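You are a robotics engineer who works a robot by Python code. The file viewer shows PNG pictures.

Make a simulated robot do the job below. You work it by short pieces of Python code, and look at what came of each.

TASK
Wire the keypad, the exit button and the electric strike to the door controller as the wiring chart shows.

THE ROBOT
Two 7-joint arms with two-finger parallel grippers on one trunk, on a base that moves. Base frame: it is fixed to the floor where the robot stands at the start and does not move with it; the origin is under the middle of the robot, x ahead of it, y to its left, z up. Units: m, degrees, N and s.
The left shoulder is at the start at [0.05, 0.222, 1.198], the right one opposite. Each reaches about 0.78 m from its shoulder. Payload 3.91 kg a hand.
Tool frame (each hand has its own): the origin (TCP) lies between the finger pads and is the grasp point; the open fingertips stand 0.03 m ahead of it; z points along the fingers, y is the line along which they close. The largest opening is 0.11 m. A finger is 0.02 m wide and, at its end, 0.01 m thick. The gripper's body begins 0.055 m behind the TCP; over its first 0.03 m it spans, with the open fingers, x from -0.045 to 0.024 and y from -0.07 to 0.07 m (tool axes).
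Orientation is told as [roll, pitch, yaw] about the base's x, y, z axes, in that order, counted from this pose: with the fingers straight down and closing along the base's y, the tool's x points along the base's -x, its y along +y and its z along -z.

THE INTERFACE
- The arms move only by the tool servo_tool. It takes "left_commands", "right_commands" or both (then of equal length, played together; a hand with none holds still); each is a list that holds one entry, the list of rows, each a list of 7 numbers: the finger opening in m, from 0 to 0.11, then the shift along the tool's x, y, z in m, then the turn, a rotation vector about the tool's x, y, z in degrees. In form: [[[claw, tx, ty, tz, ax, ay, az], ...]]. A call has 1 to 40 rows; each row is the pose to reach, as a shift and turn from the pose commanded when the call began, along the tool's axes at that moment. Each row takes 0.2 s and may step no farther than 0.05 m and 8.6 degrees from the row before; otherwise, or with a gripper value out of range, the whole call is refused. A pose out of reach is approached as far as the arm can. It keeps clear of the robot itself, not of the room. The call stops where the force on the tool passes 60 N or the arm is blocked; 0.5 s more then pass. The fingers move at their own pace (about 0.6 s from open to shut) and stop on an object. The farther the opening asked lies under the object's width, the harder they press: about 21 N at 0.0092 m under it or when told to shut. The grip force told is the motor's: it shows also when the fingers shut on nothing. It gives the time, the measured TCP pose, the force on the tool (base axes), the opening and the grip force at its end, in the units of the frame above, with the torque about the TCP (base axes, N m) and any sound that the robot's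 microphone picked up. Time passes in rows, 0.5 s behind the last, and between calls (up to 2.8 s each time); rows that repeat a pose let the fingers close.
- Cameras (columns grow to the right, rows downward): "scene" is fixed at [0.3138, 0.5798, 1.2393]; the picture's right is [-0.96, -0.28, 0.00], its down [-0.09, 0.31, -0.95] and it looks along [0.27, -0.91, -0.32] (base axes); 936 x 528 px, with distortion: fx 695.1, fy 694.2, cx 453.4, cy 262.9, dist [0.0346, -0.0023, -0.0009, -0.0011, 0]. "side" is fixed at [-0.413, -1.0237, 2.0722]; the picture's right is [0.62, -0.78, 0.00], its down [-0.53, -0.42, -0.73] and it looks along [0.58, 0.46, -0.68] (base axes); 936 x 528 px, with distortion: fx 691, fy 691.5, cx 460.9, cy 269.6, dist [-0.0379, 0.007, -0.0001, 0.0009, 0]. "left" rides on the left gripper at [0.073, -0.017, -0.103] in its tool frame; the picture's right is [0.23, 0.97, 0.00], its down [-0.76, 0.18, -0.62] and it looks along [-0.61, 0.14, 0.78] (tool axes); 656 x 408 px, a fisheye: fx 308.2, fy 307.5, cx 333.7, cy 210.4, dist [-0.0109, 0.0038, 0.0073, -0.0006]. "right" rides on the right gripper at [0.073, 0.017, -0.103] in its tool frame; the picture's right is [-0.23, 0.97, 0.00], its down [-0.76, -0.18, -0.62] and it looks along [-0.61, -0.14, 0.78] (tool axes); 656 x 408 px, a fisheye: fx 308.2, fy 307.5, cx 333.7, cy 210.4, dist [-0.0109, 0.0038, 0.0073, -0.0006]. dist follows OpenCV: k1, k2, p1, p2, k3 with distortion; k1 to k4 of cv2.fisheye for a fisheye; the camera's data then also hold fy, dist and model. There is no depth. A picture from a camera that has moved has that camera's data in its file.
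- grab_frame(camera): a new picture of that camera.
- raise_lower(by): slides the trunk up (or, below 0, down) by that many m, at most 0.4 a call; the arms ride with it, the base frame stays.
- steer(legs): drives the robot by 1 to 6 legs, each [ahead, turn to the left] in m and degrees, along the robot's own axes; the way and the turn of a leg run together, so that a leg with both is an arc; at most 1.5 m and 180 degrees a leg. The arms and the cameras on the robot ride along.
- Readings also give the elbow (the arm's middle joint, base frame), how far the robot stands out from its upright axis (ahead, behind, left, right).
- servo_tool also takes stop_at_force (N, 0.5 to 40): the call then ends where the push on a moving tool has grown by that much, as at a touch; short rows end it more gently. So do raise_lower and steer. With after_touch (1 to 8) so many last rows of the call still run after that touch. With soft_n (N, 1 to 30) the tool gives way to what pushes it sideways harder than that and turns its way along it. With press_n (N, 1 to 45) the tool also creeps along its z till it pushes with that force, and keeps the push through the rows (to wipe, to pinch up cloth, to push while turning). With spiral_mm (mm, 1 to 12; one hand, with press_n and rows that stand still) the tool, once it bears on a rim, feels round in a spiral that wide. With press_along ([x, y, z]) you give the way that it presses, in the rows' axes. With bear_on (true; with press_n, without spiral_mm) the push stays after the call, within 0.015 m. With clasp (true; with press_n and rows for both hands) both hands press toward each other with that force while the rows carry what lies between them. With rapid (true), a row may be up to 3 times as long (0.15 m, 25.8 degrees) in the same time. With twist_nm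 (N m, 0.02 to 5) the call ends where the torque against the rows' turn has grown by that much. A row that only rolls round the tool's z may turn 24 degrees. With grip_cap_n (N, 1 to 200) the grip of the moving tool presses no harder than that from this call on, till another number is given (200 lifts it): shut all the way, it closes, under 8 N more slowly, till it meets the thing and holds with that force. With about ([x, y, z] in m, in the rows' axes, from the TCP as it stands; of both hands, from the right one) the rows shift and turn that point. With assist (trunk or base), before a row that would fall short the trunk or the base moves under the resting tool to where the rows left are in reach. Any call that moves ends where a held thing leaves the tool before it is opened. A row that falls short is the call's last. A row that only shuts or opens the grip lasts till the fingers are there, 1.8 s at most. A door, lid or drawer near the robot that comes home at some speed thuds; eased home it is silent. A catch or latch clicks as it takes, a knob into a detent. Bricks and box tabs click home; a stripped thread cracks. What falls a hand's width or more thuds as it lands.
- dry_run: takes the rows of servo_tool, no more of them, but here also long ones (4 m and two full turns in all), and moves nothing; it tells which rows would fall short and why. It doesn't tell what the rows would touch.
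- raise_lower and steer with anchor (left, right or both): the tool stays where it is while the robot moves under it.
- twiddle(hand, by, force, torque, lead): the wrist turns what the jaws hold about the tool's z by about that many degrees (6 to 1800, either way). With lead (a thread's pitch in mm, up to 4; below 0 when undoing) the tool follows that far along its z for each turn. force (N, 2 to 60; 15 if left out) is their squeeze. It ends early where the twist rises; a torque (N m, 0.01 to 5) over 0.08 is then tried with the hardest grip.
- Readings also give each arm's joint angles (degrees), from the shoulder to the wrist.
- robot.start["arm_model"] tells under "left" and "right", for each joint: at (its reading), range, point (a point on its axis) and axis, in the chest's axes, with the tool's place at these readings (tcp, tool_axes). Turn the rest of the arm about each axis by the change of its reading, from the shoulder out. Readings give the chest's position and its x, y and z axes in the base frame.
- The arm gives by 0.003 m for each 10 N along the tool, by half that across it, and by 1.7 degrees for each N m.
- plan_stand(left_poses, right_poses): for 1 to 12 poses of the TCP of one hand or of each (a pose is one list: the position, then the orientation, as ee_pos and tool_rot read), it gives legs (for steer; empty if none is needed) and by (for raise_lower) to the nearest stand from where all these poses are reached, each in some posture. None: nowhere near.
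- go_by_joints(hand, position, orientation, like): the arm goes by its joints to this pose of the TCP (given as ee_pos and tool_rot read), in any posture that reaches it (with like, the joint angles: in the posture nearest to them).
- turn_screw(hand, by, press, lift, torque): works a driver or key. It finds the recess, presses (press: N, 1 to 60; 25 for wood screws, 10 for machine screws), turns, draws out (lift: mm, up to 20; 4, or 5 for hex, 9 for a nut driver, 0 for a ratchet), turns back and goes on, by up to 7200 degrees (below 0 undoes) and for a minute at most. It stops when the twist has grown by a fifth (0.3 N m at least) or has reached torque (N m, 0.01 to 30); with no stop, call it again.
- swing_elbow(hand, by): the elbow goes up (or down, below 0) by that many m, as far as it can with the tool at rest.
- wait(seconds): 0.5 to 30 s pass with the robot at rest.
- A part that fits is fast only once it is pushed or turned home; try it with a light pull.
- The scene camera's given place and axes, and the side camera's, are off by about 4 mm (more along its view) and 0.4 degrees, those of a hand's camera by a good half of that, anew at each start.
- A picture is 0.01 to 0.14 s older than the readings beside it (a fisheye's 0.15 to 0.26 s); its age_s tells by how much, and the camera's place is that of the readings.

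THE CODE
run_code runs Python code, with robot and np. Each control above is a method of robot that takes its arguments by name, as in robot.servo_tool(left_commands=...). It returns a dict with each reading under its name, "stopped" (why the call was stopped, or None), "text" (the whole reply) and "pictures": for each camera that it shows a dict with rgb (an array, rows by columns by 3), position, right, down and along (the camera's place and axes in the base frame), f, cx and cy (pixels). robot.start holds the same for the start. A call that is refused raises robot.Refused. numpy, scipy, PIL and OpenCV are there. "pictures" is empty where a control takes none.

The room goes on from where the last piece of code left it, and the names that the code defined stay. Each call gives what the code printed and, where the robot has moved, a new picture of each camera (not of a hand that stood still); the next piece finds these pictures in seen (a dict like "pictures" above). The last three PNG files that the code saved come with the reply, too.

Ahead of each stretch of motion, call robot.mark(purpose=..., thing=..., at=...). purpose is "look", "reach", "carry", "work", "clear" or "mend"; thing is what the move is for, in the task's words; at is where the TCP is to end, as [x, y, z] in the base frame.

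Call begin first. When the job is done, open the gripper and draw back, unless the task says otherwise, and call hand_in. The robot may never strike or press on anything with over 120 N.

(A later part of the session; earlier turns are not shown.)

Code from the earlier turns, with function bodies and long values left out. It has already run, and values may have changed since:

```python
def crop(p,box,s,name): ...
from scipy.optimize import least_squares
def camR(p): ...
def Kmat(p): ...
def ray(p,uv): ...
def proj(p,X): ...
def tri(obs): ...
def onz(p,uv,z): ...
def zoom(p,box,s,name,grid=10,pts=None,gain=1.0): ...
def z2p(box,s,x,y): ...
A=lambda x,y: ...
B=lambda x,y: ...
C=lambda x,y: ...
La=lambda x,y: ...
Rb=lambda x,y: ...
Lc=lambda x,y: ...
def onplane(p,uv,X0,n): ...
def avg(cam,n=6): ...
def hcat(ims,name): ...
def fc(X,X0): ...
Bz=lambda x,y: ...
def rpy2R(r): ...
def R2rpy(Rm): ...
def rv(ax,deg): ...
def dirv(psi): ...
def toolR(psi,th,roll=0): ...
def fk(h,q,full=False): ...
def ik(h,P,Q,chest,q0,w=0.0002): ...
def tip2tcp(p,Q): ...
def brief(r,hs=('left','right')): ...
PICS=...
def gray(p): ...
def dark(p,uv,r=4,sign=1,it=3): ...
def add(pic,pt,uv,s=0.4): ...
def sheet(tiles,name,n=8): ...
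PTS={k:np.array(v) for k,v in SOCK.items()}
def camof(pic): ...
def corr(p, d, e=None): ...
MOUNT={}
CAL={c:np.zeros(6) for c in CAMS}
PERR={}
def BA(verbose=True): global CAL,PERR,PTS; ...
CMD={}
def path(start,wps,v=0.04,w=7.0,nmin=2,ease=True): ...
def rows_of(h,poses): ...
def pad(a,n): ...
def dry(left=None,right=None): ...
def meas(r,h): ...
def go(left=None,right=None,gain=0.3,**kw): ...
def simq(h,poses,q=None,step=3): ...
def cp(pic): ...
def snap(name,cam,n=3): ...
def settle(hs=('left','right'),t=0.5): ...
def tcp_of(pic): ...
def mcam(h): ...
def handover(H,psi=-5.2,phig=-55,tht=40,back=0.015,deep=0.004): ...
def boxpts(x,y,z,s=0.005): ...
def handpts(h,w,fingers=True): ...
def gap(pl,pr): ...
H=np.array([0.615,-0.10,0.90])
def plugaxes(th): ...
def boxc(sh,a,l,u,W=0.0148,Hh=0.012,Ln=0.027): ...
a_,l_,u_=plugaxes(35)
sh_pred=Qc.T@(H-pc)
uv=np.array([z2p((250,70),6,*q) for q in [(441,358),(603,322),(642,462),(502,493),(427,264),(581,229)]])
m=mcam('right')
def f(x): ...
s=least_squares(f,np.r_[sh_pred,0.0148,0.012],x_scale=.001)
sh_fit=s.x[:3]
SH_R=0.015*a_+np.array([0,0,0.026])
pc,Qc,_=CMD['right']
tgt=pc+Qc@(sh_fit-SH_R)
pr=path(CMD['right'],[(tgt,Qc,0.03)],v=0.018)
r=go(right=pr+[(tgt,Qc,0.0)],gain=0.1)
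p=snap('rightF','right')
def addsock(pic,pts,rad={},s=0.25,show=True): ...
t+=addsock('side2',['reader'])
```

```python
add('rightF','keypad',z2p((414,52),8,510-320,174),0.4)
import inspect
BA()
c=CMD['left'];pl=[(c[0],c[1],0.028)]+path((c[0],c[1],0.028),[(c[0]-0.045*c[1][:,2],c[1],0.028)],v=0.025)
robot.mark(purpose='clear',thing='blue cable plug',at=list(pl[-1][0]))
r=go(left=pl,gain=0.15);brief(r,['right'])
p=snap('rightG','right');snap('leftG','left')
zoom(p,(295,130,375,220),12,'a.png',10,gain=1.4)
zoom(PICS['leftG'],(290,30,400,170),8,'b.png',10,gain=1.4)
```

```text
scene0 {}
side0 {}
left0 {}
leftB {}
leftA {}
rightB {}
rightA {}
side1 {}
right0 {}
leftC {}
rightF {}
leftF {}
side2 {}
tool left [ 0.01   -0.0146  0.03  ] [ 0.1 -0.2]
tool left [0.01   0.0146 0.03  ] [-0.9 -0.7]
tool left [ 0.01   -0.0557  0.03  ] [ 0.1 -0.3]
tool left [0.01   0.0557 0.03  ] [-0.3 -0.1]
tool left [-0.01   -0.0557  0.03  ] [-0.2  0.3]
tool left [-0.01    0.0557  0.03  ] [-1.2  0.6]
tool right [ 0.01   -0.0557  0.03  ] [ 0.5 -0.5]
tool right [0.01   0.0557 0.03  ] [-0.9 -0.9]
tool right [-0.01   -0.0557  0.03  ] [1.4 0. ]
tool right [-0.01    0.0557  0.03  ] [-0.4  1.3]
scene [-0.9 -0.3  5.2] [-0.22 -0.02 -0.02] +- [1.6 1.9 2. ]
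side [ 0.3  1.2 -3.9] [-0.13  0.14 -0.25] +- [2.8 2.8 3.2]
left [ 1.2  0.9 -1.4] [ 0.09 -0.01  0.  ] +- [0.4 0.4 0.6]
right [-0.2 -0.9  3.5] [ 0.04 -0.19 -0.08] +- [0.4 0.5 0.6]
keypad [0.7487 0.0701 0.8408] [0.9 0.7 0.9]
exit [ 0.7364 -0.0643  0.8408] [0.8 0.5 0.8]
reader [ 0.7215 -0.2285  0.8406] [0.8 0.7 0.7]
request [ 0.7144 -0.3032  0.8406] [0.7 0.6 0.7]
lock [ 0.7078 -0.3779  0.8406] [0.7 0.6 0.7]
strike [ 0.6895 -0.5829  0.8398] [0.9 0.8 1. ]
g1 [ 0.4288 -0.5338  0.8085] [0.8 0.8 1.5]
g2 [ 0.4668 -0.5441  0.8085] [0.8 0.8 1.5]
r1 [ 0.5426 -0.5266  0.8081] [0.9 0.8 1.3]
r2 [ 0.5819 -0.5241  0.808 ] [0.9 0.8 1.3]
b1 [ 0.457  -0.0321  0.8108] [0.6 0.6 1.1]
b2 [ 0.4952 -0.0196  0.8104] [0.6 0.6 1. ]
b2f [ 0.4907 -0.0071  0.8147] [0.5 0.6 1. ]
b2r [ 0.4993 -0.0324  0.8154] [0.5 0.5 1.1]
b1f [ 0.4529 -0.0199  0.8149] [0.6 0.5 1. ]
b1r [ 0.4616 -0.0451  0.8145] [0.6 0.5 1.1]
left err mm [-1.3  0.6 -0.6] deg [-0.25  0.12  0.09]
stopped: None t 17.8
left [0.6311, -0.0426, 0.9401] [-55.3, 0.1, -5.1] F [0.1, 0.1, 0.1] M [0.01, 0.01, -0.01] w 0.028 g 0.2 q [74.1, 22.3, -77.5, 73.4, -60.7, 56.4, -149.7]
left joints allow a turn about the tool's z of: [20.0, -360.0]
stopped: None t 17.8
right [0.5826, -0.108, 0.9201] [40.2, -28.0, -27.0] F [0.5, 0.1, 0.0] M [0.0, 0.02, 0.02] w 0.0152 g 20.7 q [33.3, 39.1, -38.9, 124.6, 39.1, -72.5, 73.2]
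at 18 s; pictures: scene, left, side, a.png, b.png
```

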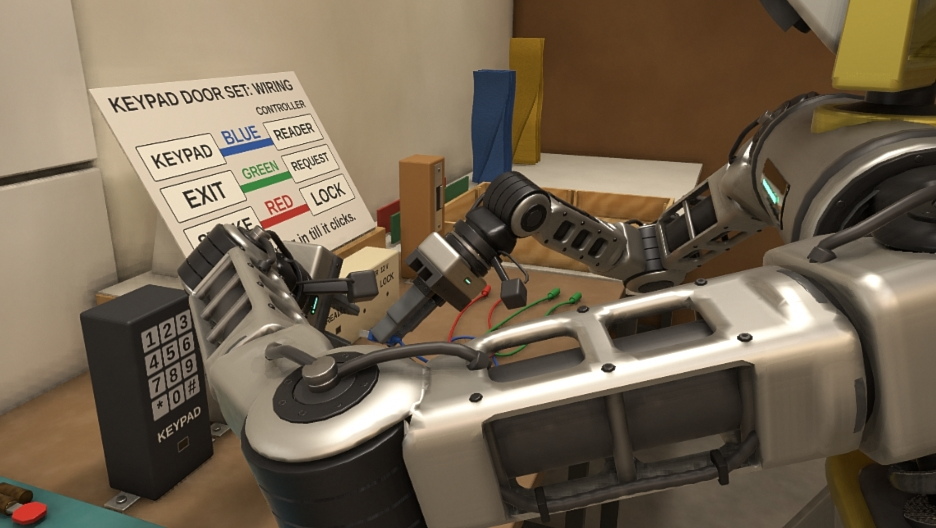

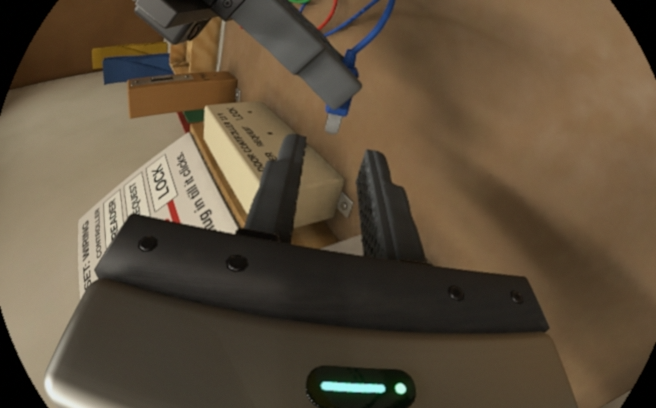

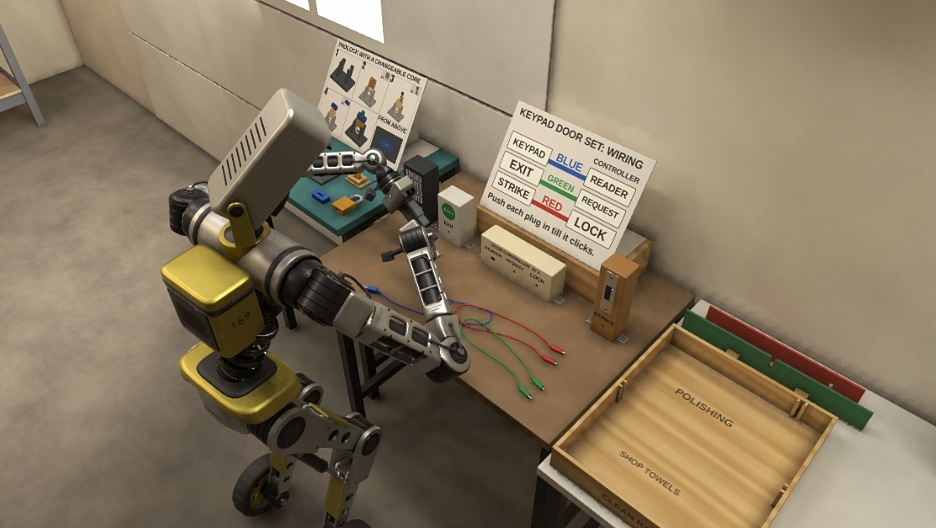

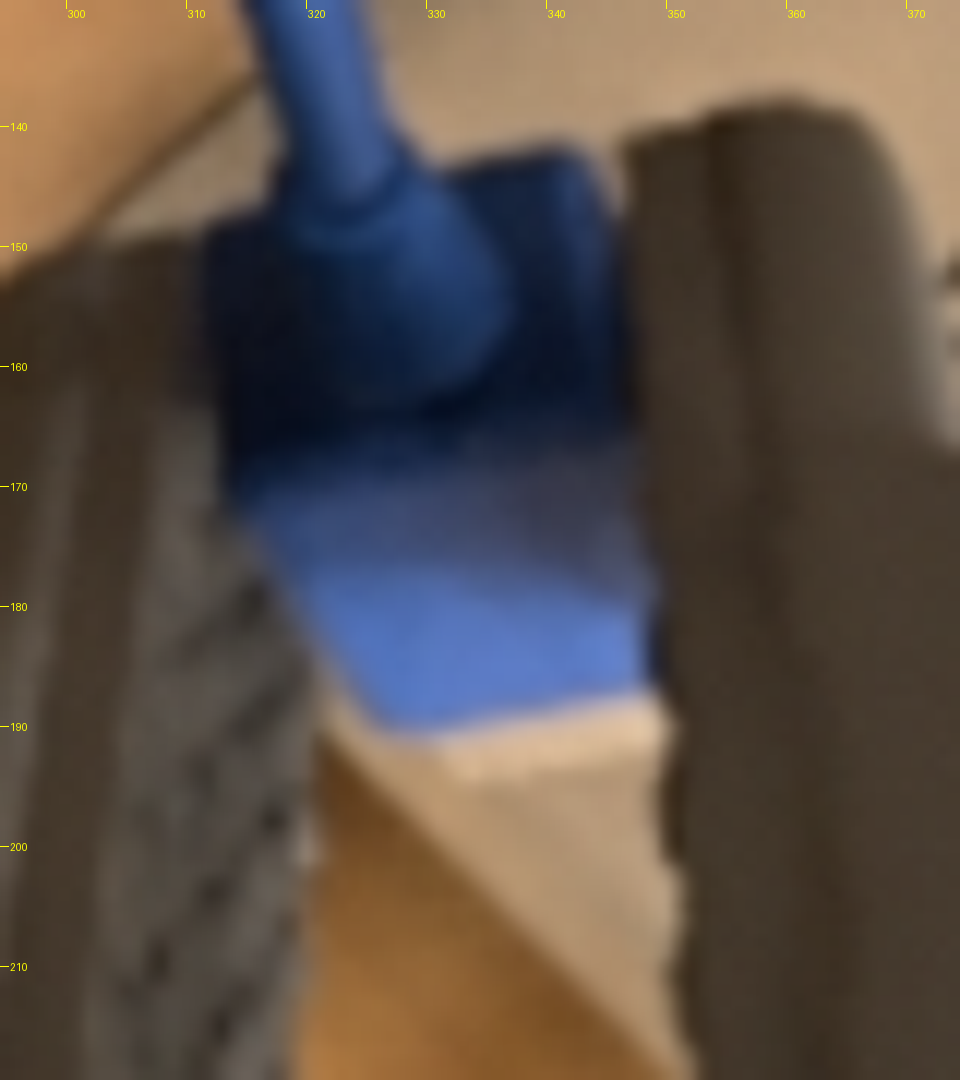

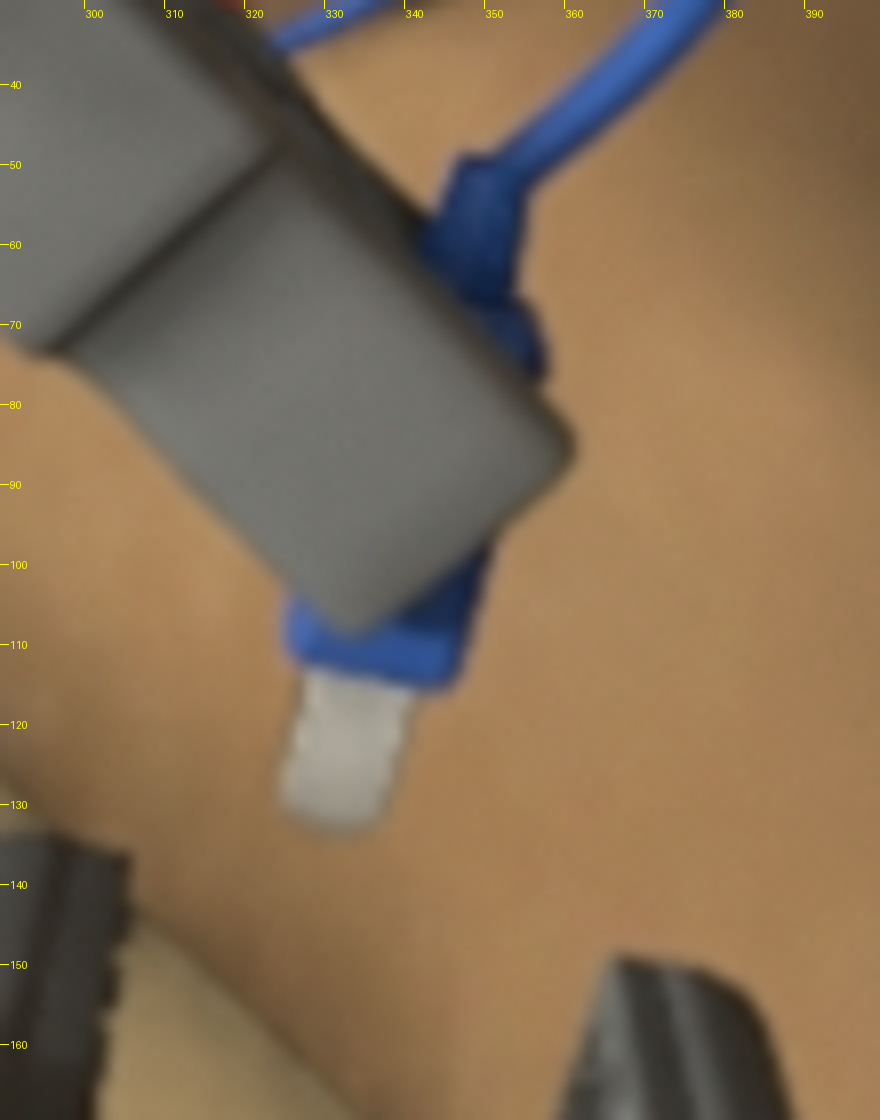

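```python
m=mcam('right')
uv=np.array([z2p((295,130),12,*q) for q in [(222,497),(378,748),(198,230),(590,141)]])
def fit_blue(uv,idx,W=0.016,Hh=0.012,extra=None):
    def f(x):
        a,l,u=plugaxes(x[3]);
        return np.r_[(proj(m,boxc(x[:3],a,l,u,W,Hh)[idx])-uv).ravel()/0.6,x[1]/0.0007,(x[3]-35)/0.7,(x[:3]-SH_R)/0.002]
    s=least_squares(f,np.r_[SH_R,35],x_scale=[.001]*3+[1]);print(s.x.round(4),s.fun.round(1),'a,l,u',[(round(float((s.x[:3]-SH_R)@v)*1000,1)) for v in (a_,l_,u_)]);return s.x
x=fit_blue(uv,[0,3,4,5]);x=fit_blue(uv,[0,3,4,5],0.0155,0.0115)
# side view from the left camera, relative to the right finger's corners
Pr,Qr=tcp_of('rightG');Pr=(Pr+meas(r,'right')[0])/2
cl=cp('leftG')
def inR(uv,y): return Qr.T@(onplane(cl,uv,Pr+Qr@np.array([0,y,0]),Qr[:,1])-Pr)
Lg=lambda x,y:z2p((290,30),8,x,y)
for nm,q,y in [('fin front',(350,637),.016),('fin rear',(583,445),.016),('shoulder',(370,680),.008),('nose end',(333,835),.006),('nose root',(358,680),.006),('boot end',(483,158),0)]:
    v=inR(Lg(*q),y);print(nm,v.round(4),'a,u',round((v-SH_R)@a_*1000,1),round((v-SH_R)@u_*1000,1))
```

```text
[-1.43000e-02 -1.00000e-04  3.69000e-02  3.45675e+01] [ 0.1  1.2 -0.4 -0.3 -1.2 -0.7  1.4 -0.4 -0.1 -0.6 -1.  -0.1  1.2] a,l,u [3.0, -0.1, -0.7]
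[-1.33000e-02  1.00000e-04  3.51000e-02  3.46131e+01] [ 0.2  0.5 -0.  -0.5 -0.9 -0.3  0.7  0.2  0.1 -0.6 -0.5  0.   0.3] a,l,u [1.2, 0.1, 0.2]
fin front [-0.0102  0.016   0.0294] a,u -4.7 3.1
fin rear [0.0104 0.016  0.0292] a,u -21.7 -8.6
shoulder [-0.0134  0.008   0.035 ] a,u 1.1 0.3
nose end [-0.0243  0.006   0.0431] a,u 14.7 -0.1
nose root [-0.0145  0.006   0.035 ] a,u 2.0 1.0
boot end [0.0173 0.     0.0125] a,u -36.9 1.2
at 18 s; pictures: none, as the robot has not moved
```

```python
PSI=-5.2;nF=dirv(PSI);tF=np.array([-nF[1],nF[0],0])
SHb=np.array([-0.0133,0,0.0351]);THb=34.7;NOSE_B=0.0135
def pose_for(sock,d,SH,th,nose,off=(0,0)):
    """TCP pose with the nose end d before the face"""
    Q=toolR(PSI,th);X=PTS[sock]-(d+nose)*nF+off[0]*tF+np.array([0,0,off[1]])
    return X-Q@SH,Q
p_,Q_=pose_for('reader',0.007,SHb,THb,NOSE_B)
pr=path(CMD['right'],[(p_-0.025*nF+[0,0,0.008],Q_,0),(p_,Q_,0)],v=0.025)
G1=PTS['b1f']+0.0125*dirv(108.8);G1[2]=0.90
c=CMD['left']
pl=path(c,[(G1,toolR(108.8,0),0.028)])
pr=path(CMD['right'],[(p_-0.025*nF+[0,0,0.008],Q_,0),(p_,Q_,0)],v=0.025,nmin=14)
print(gap(pl,pr));simq('right',pr,step=6);simq('left',pl,step=6)
d=dry(left=pl,right=pr)
if 'every row' in d['text'] and gap(pl,pr).min()>25:
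    robot.mark(purpose='carry',thing='blue cable plug to READER',at=list(p_))
    r=go(left=pl,right=pr,gain=0.15)
    p=snap('rightH','right');snap('leftH','left');snap('scene3','scene')
    zoom(p,(295,130,375,230),11,'a.png',10,gain=1.4)
    zoom(PICS['scene3'],(320,300,390,350),16,'b.png',10,gain=1.4)
```

```text
[30. 43. 57. 64. 63. 64. 68. 74. 84. 75. 61. 56. 52. 50. 49. 50. 51. 50.
 48. 48.]
0 [ 34.  41. -39. 125.  40. -72.  73.] 0.0 0.0 elb [ 0.31 -0.41  0.93] wr [ 0.47 -0.19  1.05]
6 [ 41.  49. -46. 117.  41. -76.  62.] 0.0 0.0 elb [ 0.32 -0.44  0.97] wr [ 0.5  -0.23  1.04]
12 [ 52.  44. -58. 102.  36. -77.  55.] 0.0 0.0 elb [ 0.35 -0.42  0.99] wr [ 0.56 -0.21  1.02]
13 [ 52.  43. -59. 100.  37. -77.  54.] 0.0 0.0 elb [ 0.36 -0.41  0.99] wr [ 0.56 -0.21  1.02]
0 [  73.   23.  -76.   76.  -65.   56. -144.] 0.0 0.0 elb [0.44 0.32 1.04] wr [0.64 0.11 1.05]
6 [ 81.  30. -88. 104. -98.  50. -69.] 0.0 0.0 elb [0.43 0.36 1.08] wr [0.54 0.09 1.07]
12 [  86.   24.  -91.  113. -107.   72.  -14.] 0.0 0.0 elb [0.45 0.32 1.1 ] wr [0.47 0.04 1.09]
18 [ 93.  15. -98. 112. -91.  81.  24.] 0.0 0.0 elb [0.46 0.28 1.13] wr [ 0.45 -0.01  1.09]
19 [ 94.  14. -99. 111. -90.  81.  26.] 0.0 0.0 elb [0.46 0.28 1.14] wr [ 0.45 -0.01  1.09]
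20 rows: every row is in reach
left err mm [ 0.4  1.1 -0.6] deg [0.09 0.03 0.1 ]
right err mm [ 0.5 -0.4 -0.4] deg [-0.16  0.01  0.09]
stopped: None t 22.2
left [0.4492, -0.007, 0.8994] [0.0, -0.1, 108.9] F [0.4, 0.4, 0.1] M [0.03, 0.02, -0.01] w 0.028 g 0.1 q [100.4, 12.9, -105.5, 111.4, -85.1, 74.3, 25.4]
right [0.6708, -0.2242, 0.8615] [-0.2, -34.7, -5.0] F [0.0, 0.3, -0.2] M [-0.02, 0.0, -0.03] w 0.0149 g 21.3 q [45.6, 39.7, -48.7, 100.5, 32.5, -80.6, 49.0]
left joints allow a turn about the tool's z of: [190.0, -150.0]
right joints allow a turn about the tool's z of: [180.0, -260.0]
at 22 s; pictures: scene, right, left, side, a.png, b.png
```

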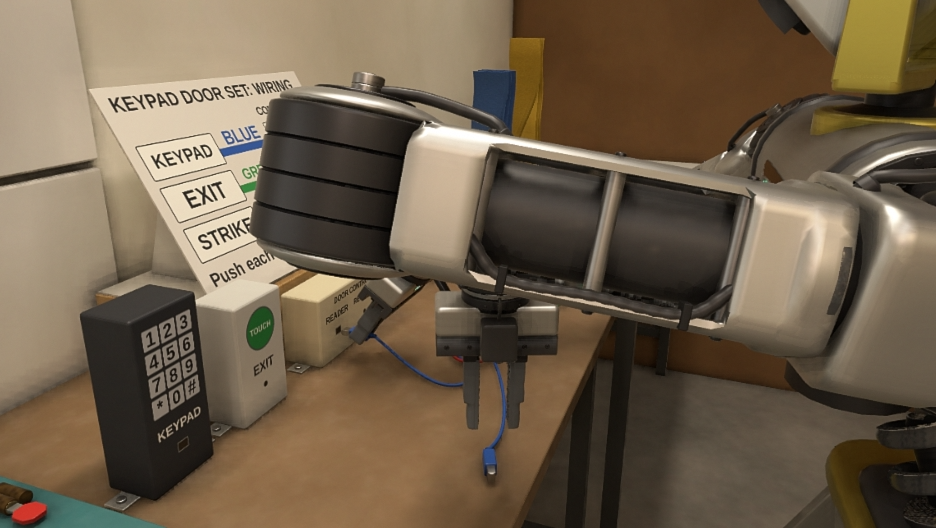

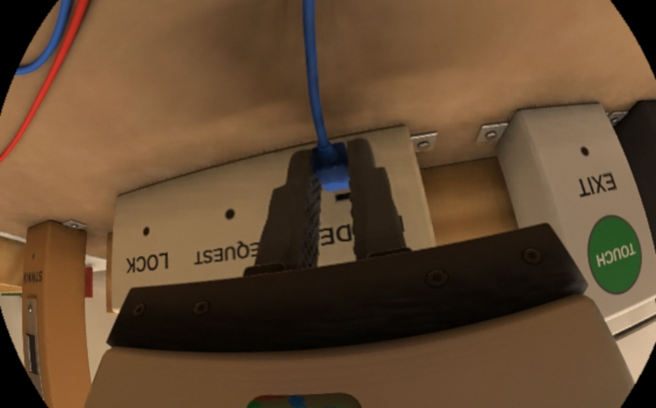

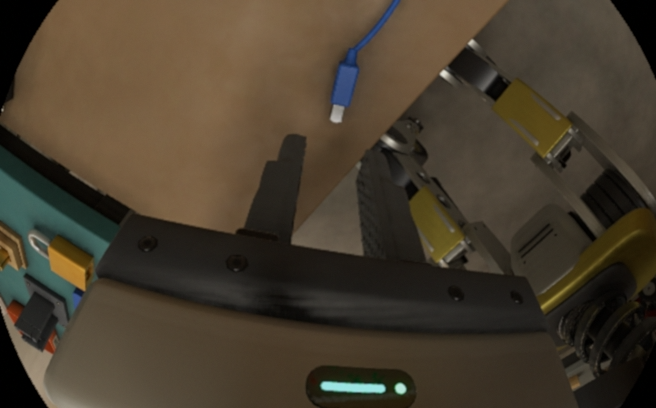

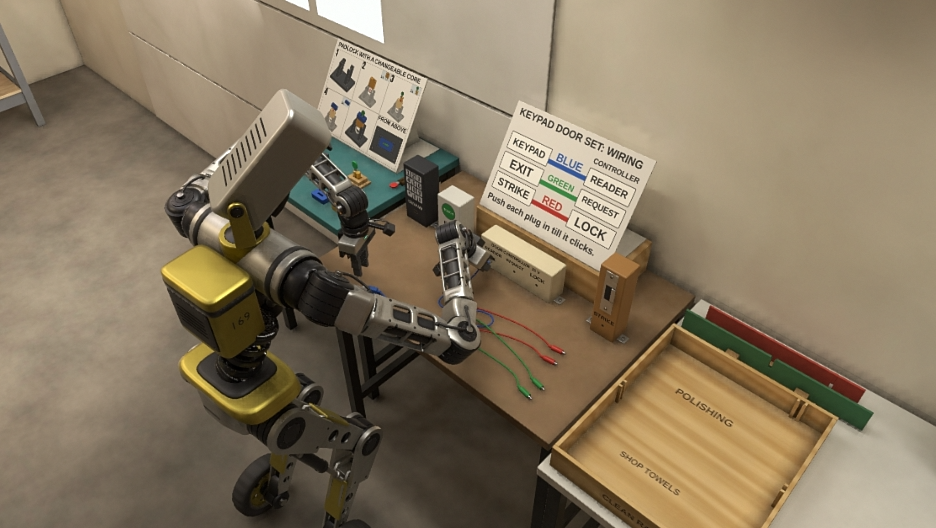

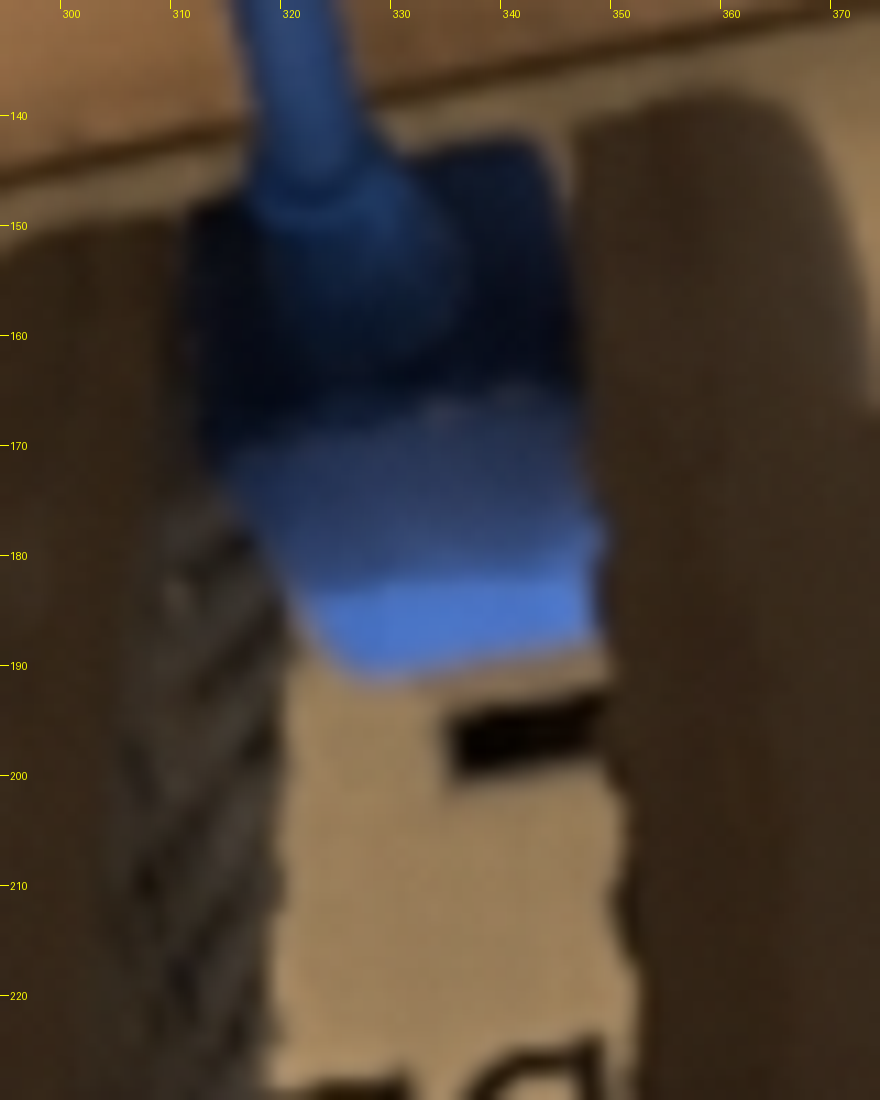

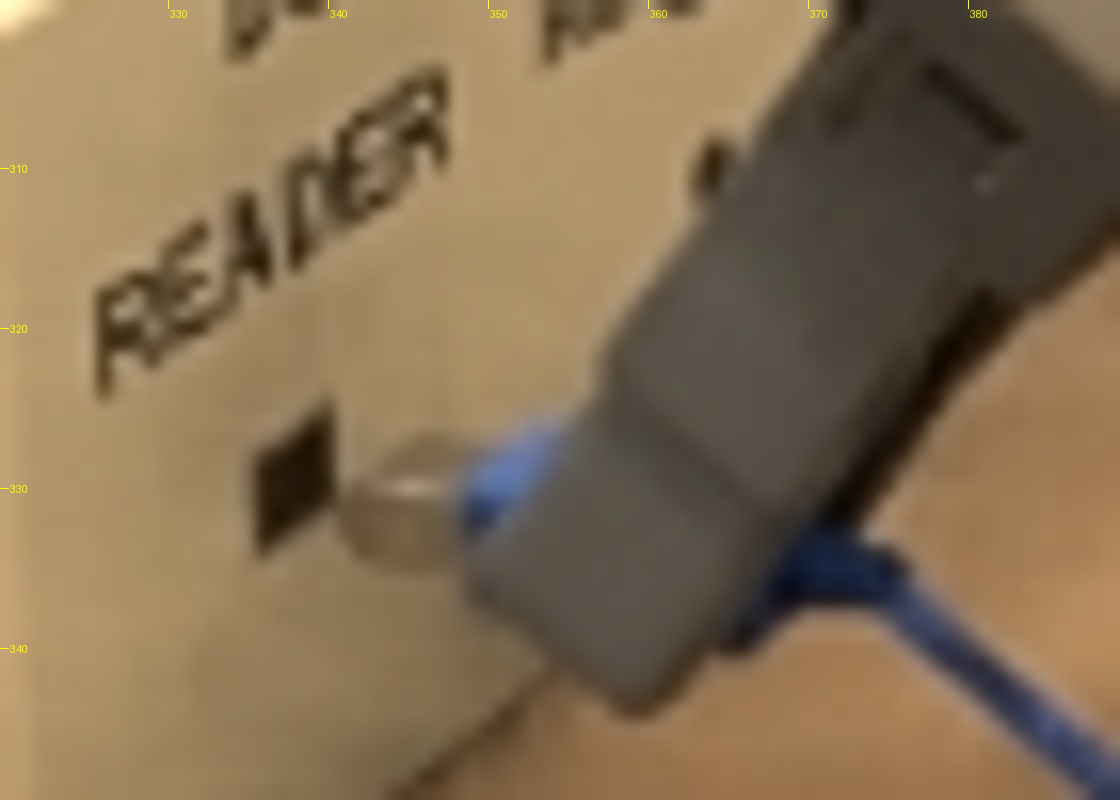

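```python
t=addsock('rightH',['exit','request','lock','strike']);sheet(t,'c.png')
BA(False)
print({k:v.round(4) for k,v in CAL.items()})
def toolpose(pic):
    """TCP pose that goes with the fitted picture"""
    p=PICS[pic];h=camof(pic);e=PERR.get(pic,np.zeros(6));q=corr(p,np.zeros(6),e);m=MOUNT[h];Q=camR(q).T@camR(m);return q['position']-Q@m['position'],Q
Pt,Qt=toolpose('rightH');print(Pt,R2rpy(Qt),meas(r,'right')[0],CMD['right'][0])
def rect(X,w,h,l=None,u=np.array([0,0,1.])):
    l=tF if l is None else l
    return np.array([X+sx*w/2*l+sz*h/2*u for sx,sz in((-1,-1),(1,-1),(1,1),(-1,1))])
a,l,u=plugaxes(THb);N=Pt+Qt@(SHb+NOSE_B*a)
d=PTS['reader']-N;print('socket - nose: n,t,z mm',round(d@nF*1000,2),round(d@tF*1000,2),round(d[2]*1000,2))
pts=np.vstack([rect(PTS['reader'],.0125,.0088),rect(N-.0015*nF,.0117,.008)])
zoom(PICS['rightH'],(315,170,365,210),20,'a.png',10,gain=1.4,pts=proj(cp('rightH'),pts))
zoom(PICS['scene3'],(325,315,365,345),28,'b.png',10,gain=1.5,pts=proj(cp('scene3'),np.vstack([pts,rect(N-NOSE_B*nF,.0155,.0115)])))
```

```text
rightH exit [584.32 150.89] [ 3.  -0.3]
   box (561, 131, 601, 171)
rightH request [229.52 213.78] [ 1.7 -0.2]
   box (207, 193, 247, 233)
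rightH lock [145.75 230.98] [ 0.3 -0.2]
   box (125, 211, 165, 251)
rightH strike [ 32.88 255.7 ] [-0.9  0.4]
   box (13, 235, 53, 275)
keypad [0.7483 0.0703 0.8411] [0.8 0.7 0.7]
exit [ 0.7358 -0.0637  0.8413] [0.7 0.5 0.6]
reader [ 0.7212 -0.2278  0.8408] [0.7 0.6 0.6]
request [ 0.7142 -0.3024  0.8407] [0.6 0.5 0.6]
lock [ 0.7076 -0.3772  0.8406] [0.6 0.5 0.6]
strike [ 0.6891 -0.5818  0.84  ] [0.7 0.7 0.8]
g1 [ 0.4291 -0.5333  0.8084] [0.7 0.7 1.5]
g2 [ 0.4669 -0.5434  0.8085] [0.7 0.7 1.4]
r1 [ 0.5426 -0.5259  0.808 ] [0.8 0.7 1.3]
r2 [ 0.5819 -0.5233  0.808 ] [0.9 0.7 1.2]
b1 [ 0.4568 -0.0318  0.8112] [0.6 0.6 1.1]
b2 [ 0.495  -0.0193  0.8108] [0.6 0.6 1. ]
b2f [ 0.4906 -0.0069  0.815 ] [0.5 0.5 0.9]
b2r [ 0.4991 -0.0322  0.8157] [0.5 0.5 1. ]
b1f [ 0.4528 -0.0197  0.8152] [0.6 0.5 1. ]
b1r [ 0.4615 -0.0449  0.8148] [0.5 0.5 1. ]
{'scene': array([-0.0004, -0.0007,  0.0059, -0.0032,  0.0003, -0.0004]), 'side': array([ 0.0004,  0.0014, -0.0027, -0.0024,  0.0028, -0.0043]), 'left': array([ 0.0011,  0.001 , -0.0014,  0.0013, -0.0008, -0.0001]), 'right': array([-0.0007, -0.0009,  0.0042,  0.    , -0.0057, -0.0017])}
[ 0.67020935 -0.22347317  0.86202141] [ -0.18954305 -34.70123944  -5.06580387] [ 0.6708 -0.2242  0.8615] [ 0.67040124 -0.22389832  0.86179855]
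socket - nose: n,t,z mm 6.72 0.36 0.06
at 22 s; pictures: c.png, a.png, b.png
```

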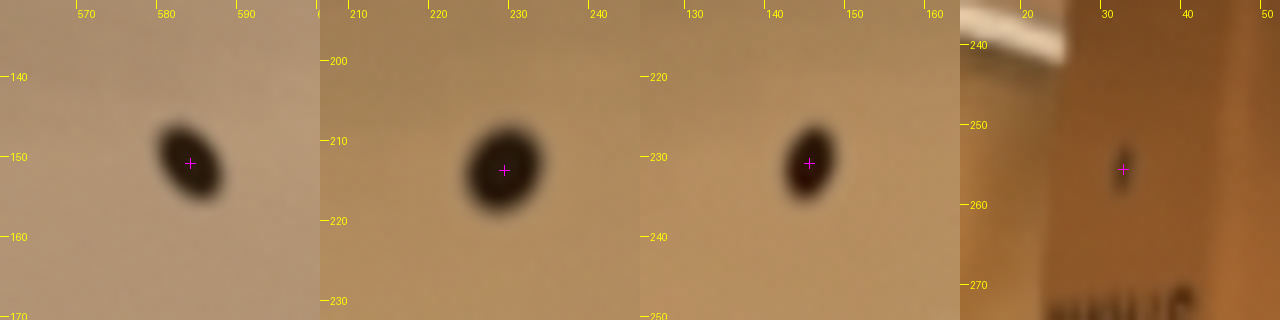

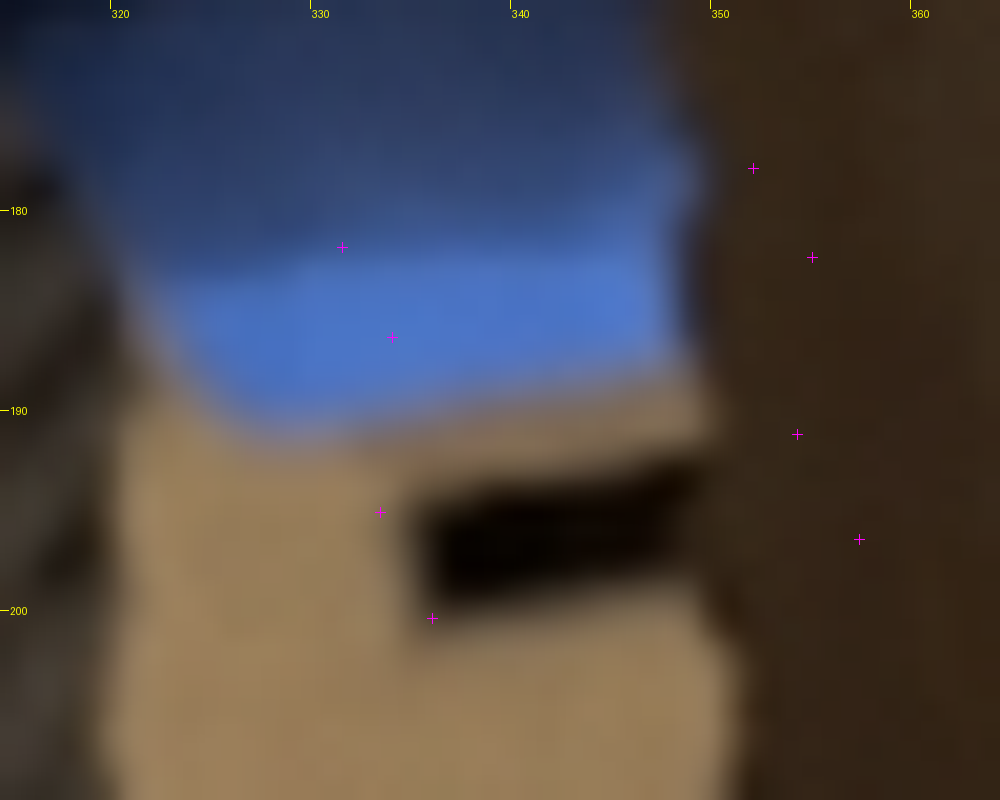

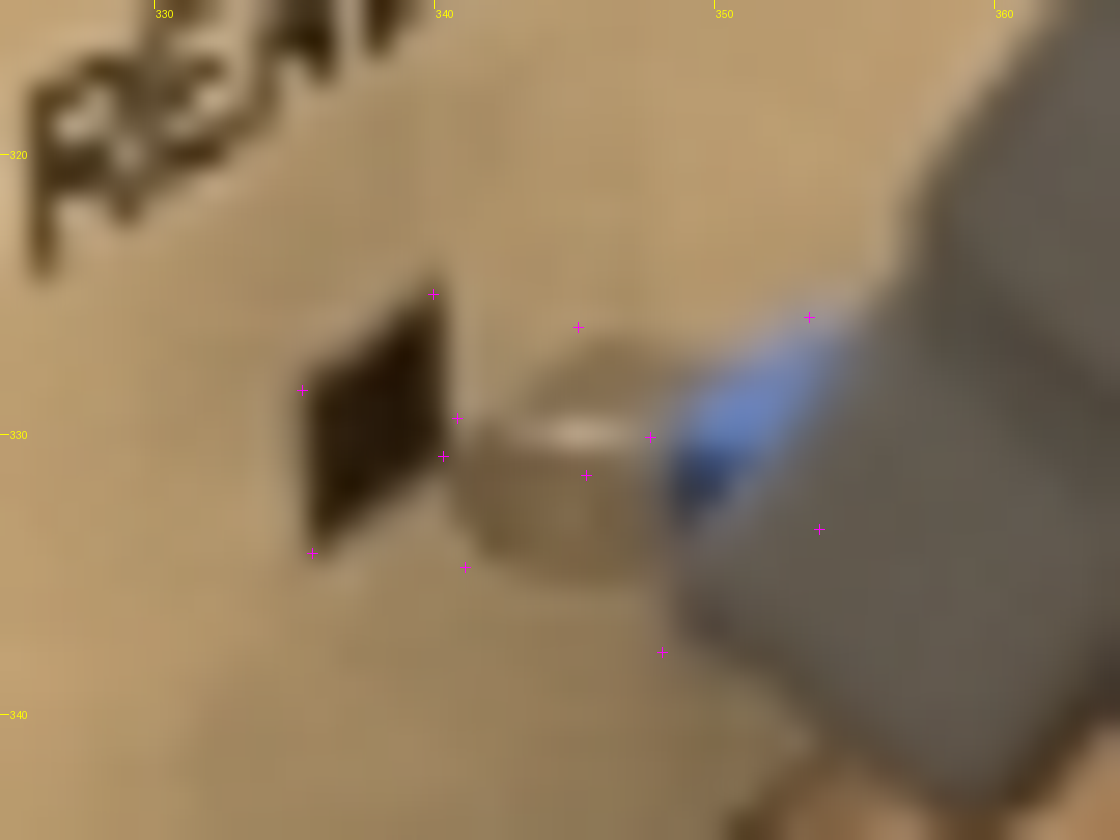

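```python
def insert_rows(h,corr_t,corr_z,dist,step=0.004,first=0.003,Q=None):
    p0,Q0,g=CMD[h];Q=Q0 if Q is None else Q
    c=corr_t*tF+np.array([0,0,corr_z]);ds=list(np.arange(first,dist,step))+[dist]
    return [(p0+c+d*nF,Q,g) for d in ds]
Pstart=meas(r,'right')[0];Cstart=CMD['right'][0].copy()
pr=insert_rows('right',0.0001,0.0005,0.0235)
robot.mark(purpose='work',thing='blue cable plug into READER',at=list(pr[-1][0]))
r=go(right=pr,stop_at_force=12)
d=meas(r,'right')[0]-Pt;print('moved n,t,z',d@nF,d@tF,d[2])
snap('rightI','right');snap('scene4','scene')
zoom(PICS['rightI'],(295,130,375,230),11,'a.png',10,gain=1.4)
zoom(PICS['scene4'],(320,300,390,350),16,'b.png',10,gain=1.4)
```

```text
right err mm [-4.7  0.1 -1.7] deg [0.01 0.8  0.33]
stopped: stopped in row 7 (right hand): the force on the tool changed by as much as was asked; the commanded pose now lies on the row's line, as far along as the tool got t 24.1
right [0.6891, -0.2258, 0.8606] [-0.1, -33.9, -4.8] F [3.1, 0.3, -0.3] M [0.01, -0.05, -0.01] w 0.0149 g 20.7 q [47.6, 37.6, -48.6, 95.3, 33.5, -79.5, 46.2]
right joints allow a turn about the tool's z of: [180.0, -260.0]
stopped in row 7 (right hand): the force on the tool changed by as much as was asked; the commanded pose now lies on the row's line, as far along as the tool got
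moved n,t,z 0.019023792112876293 -0.0006051457547705833 -0.0014214147769436858
at 24 s; pictures: scene, right, side, a.png, b.png
```

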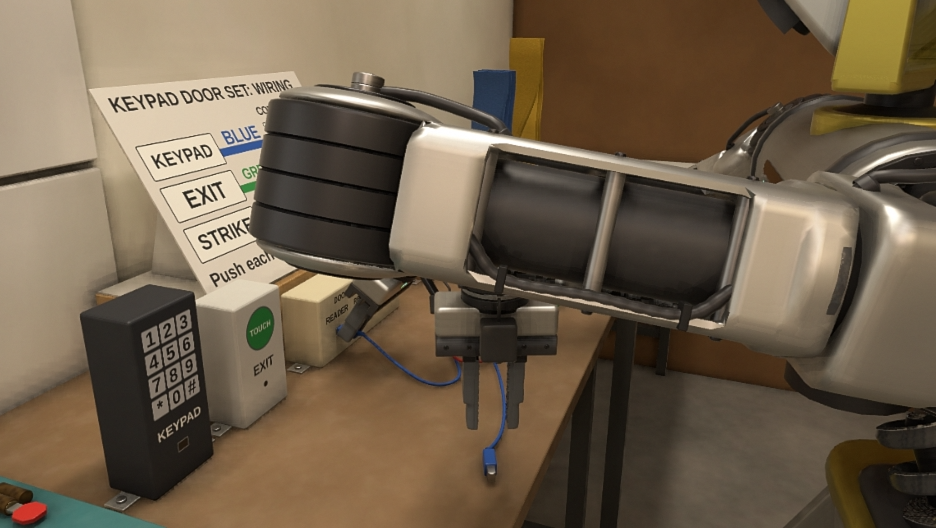

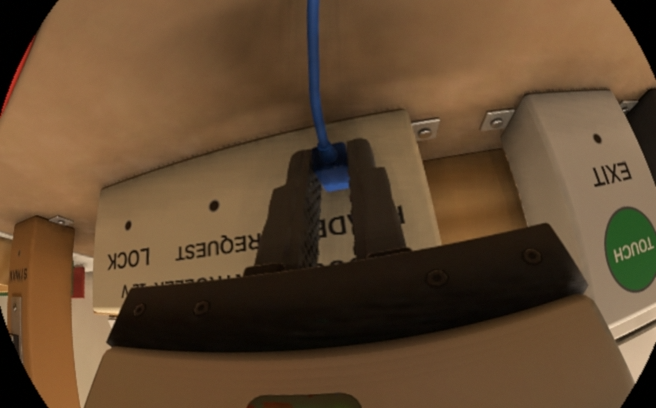

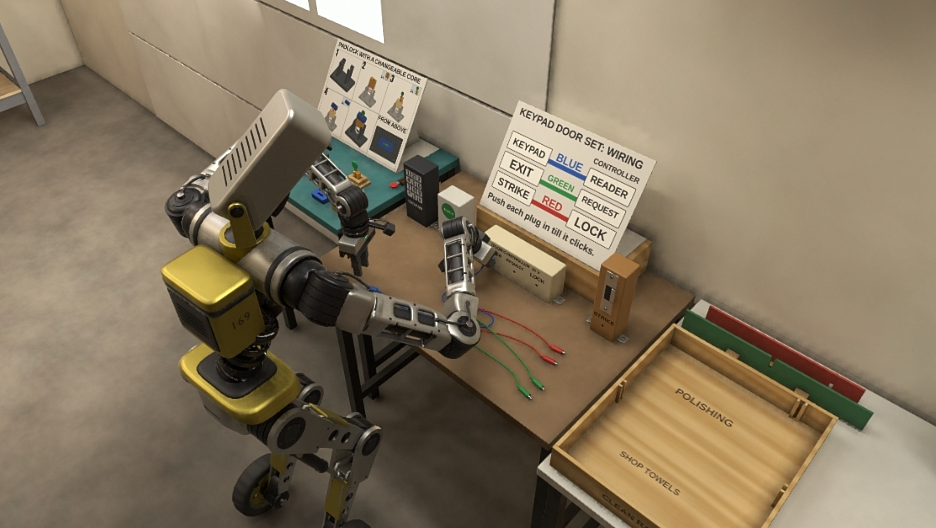

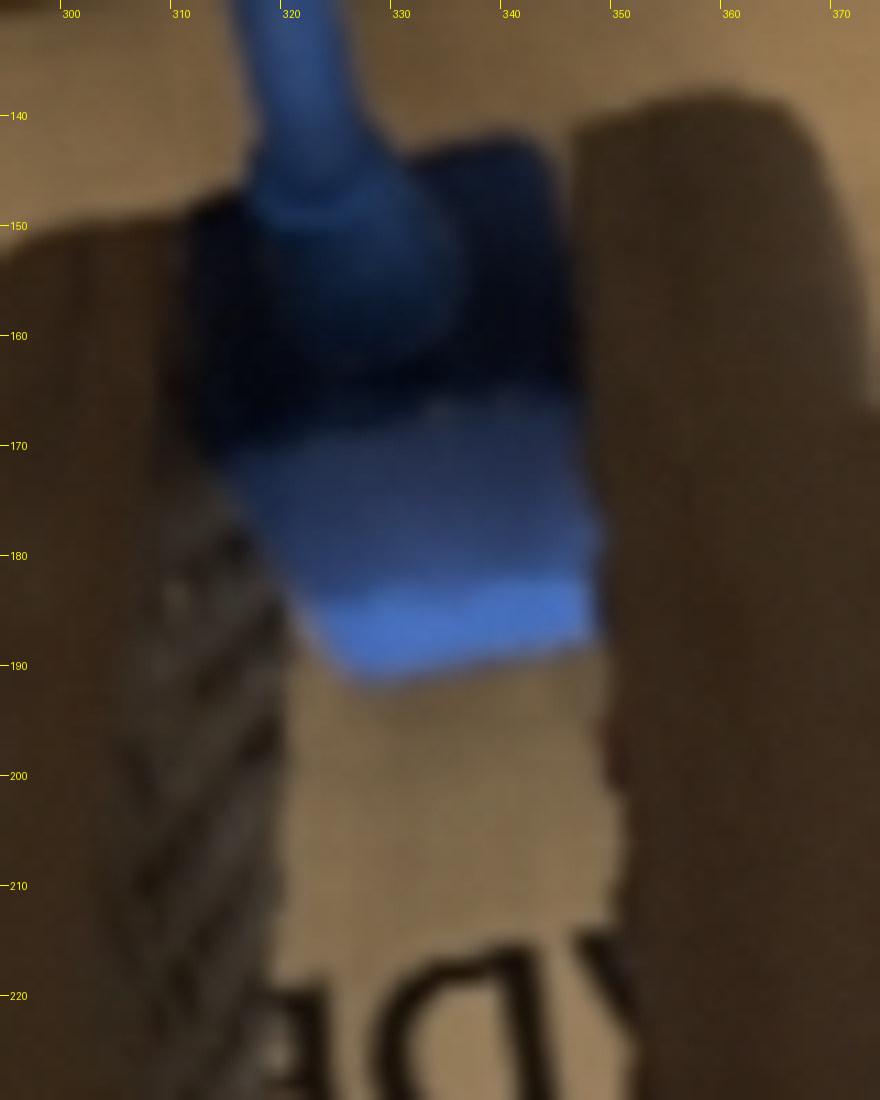

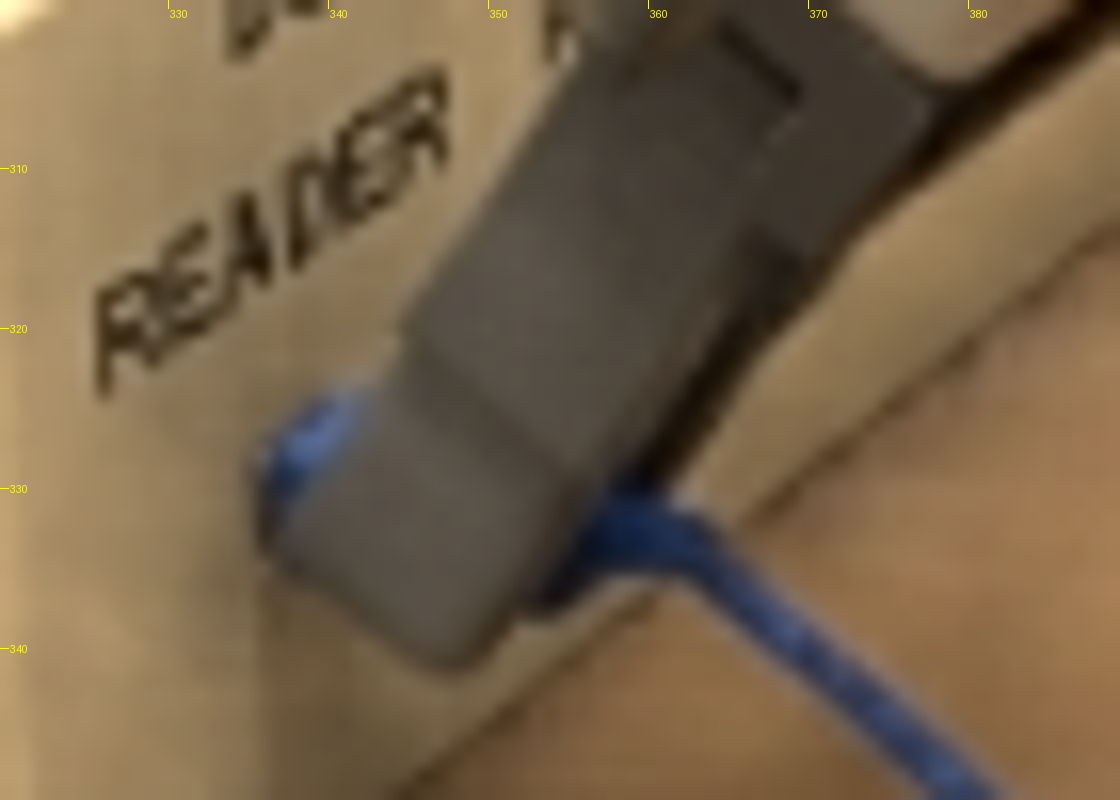

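```python
print(r['text']);print([k for k in r.keys()])
def locate(pic,pts):
    """hand pose from sockets seen in this picture (relative to the fitted room)"""
    p=PICS[pic];h=camof(pic);us=[]
    for pt in pts:
        u0=proj(cp(pic),PTS[pt]);dist=np.linalg.norm(PTS[pt]-p['position']);us.append(dark(p,u0,max(3.5,0.005*p['f']/dist+2.5)))
    def f(e): return np.r_[(proj(corr(p,CAL[h],e),[PTS[k] for k in pts]).reshape(-1,2)-us).ravel()/0.2,e/np.r_[[.0008]*3,[np.radians(.1)]*3]]
    s=least_squares(f,np.zeros(6),x_scale=.001);PERR[pic]=s.x;print(s.fun.round(1));return toolpose(pic)
def nose_rel(P,Q,sock,SH,th,nose):
    a,l,u=plugaxes(th);d=P+Q@(SH+nose*a)-PTS[sock];print('nose - socket: depth,t,z mm',round(d@nF*1000,2),round(d@tF*1000,2),round(d[2]*1000,2),'rpy',R2rpy(Q).round(2));return d
Pi,Qi=locate('rightI',['exit','request','lock']);nose_rel(Pi,Qi,'reader',SHb,THb,NOSE_B)
```

```text
time: 24.1
left_ee_pos: [0.4497, -0.0075, 0.8991]
left_tool_rot: [-0.1, 0.0, 108.8]
left_contact_force: [-0.6, 0.2, -0.1]
left_moment: [-0.01, -0.01, 0.01]
left_gripper_width: 0.028
left_grip_force: 0.0
left_joint angles: [100.4, 12.9, -105.5, 111.4, -85.1, 74.3, 25.2]
left_elbow: [0.4596, 0.2684, 1.1665]
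right_ee_pos: [0.6891, -0.2258, 0.8606]
right_tool_rot: [-0.1, -33.9, -4.8]
right_contact_force: [3.1, 0.3, -0.3]
right_moment: [0.01, -0.05, -0.01]
right_gripper_width: 0.0149
right_grip_force: 20.7
right_joint angles: [47.6, 37.6, -48.6, 95.3, 33.5, -79.5, 46.2]
right_elbow: [0.361, -0.3938, 0.9621]
right joints allow a turn about the tool's z of: [180.0, -260.0]
trunk travel left (down, up): [-0.361, 0.122]
robot x, y, heading: [0.1174, 0.0003, 0.2]
stands out: [0.594, 0.293, 0.329, 0.467]
chest position: [0.121, -0.0003, 1.1189]
chest axes: [[1.0, 0.0013, -0.0002], [-0.0013, 1.0, -0.0001], [0.0002, 0.0001, 1.0]]
stopped in row 7 (right hand): the force on the tool changed by as much as was asked; the commanded pose now lies on the row's line, as far along as the tool got
['stopped', 'text', 'time', 'left_ee_pos', 'left_tool_rot', 'left_contact_force', 'left_moment', 'left_gripper_width', 'left_grip_force', 'left_joint angles', 'left_elbow', 'right_ee_pos', 'right_tool_rot', 'right_contact_force', 'right_moment', 'right_gripper_width', 'right_grip_force', 'right_joint angles', 'right_elbow', "right joints allow a turn about the tool's z of", 'trunk travel left (down, up)', 'robot x, y, heading', 'stands out', 'chest position', 'chest axes', 'stopped in row 7 (right hand)', 'pictures']
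[-0.1  0.3 -0.2 -0.3  0.2  0.1  0.8 -0.7 -0.5 -0.6  0.   0.5]
nose - socket: depth,t,z mm 11.72 0.14 -0.03 rpy [ -0.11 -34.02  -4.93]
at 24 s; pictures: none, as the robot has not moved
```

```python
CMD['right']=[Pi,Qi,0.0]
axT=list(map(float,Qi.T@nF))
robot.mark(purpose='work',thing='blue cable plug into READER',at=list(Pi+0.002*nF))
r=go(right=[tuple(CMD['right'])]*5,press_n=20,press_along=axT)
print([ (k,v) for k,v in r.items() if 'sound' in k or 'heard' in k])
snap('rightJ','right');Pi,Qi=locate('rightJ',['exit','request','lock']);nose_rel(Pi,Qi,'reader',SHb,THb,NOSE_B)
zoom(PICS['rightJ'],(295,130,375,230),11,'a.png',10,gain=1.4)
```

```text
right err mm [ 1.8  0.4 -0.5] deg [ 0.05  0.52 -0.07]
stopped: None t 25.5
right [0.6906, -0.2244, 0.8621] [-0.1, -33.5, -5.0] F [-21.2, 1.4, 3.2] M [0.01, 0.28, 0.01] w 0.0149 g 20.7 q [48.2, 36.9, -48.5, 93.7, 34.0, -79.5, 45.3]
right joints allow a turn about the tool's z of: [180.0, -240.0]
heard: snap
[('heard', 'snap')]
[-0.   0.3  0.3 -0.3 -0.2  0.2  0.8  0.5  0.8 -0.5  0.4  0.4]
nose - socket: depth,t,z mm 13.91 0.18 -0.16 rpy [-1.00e-02 -3.36e+01 -4.95e+00]
at 26 s; pictures: scene, side, a.png
```

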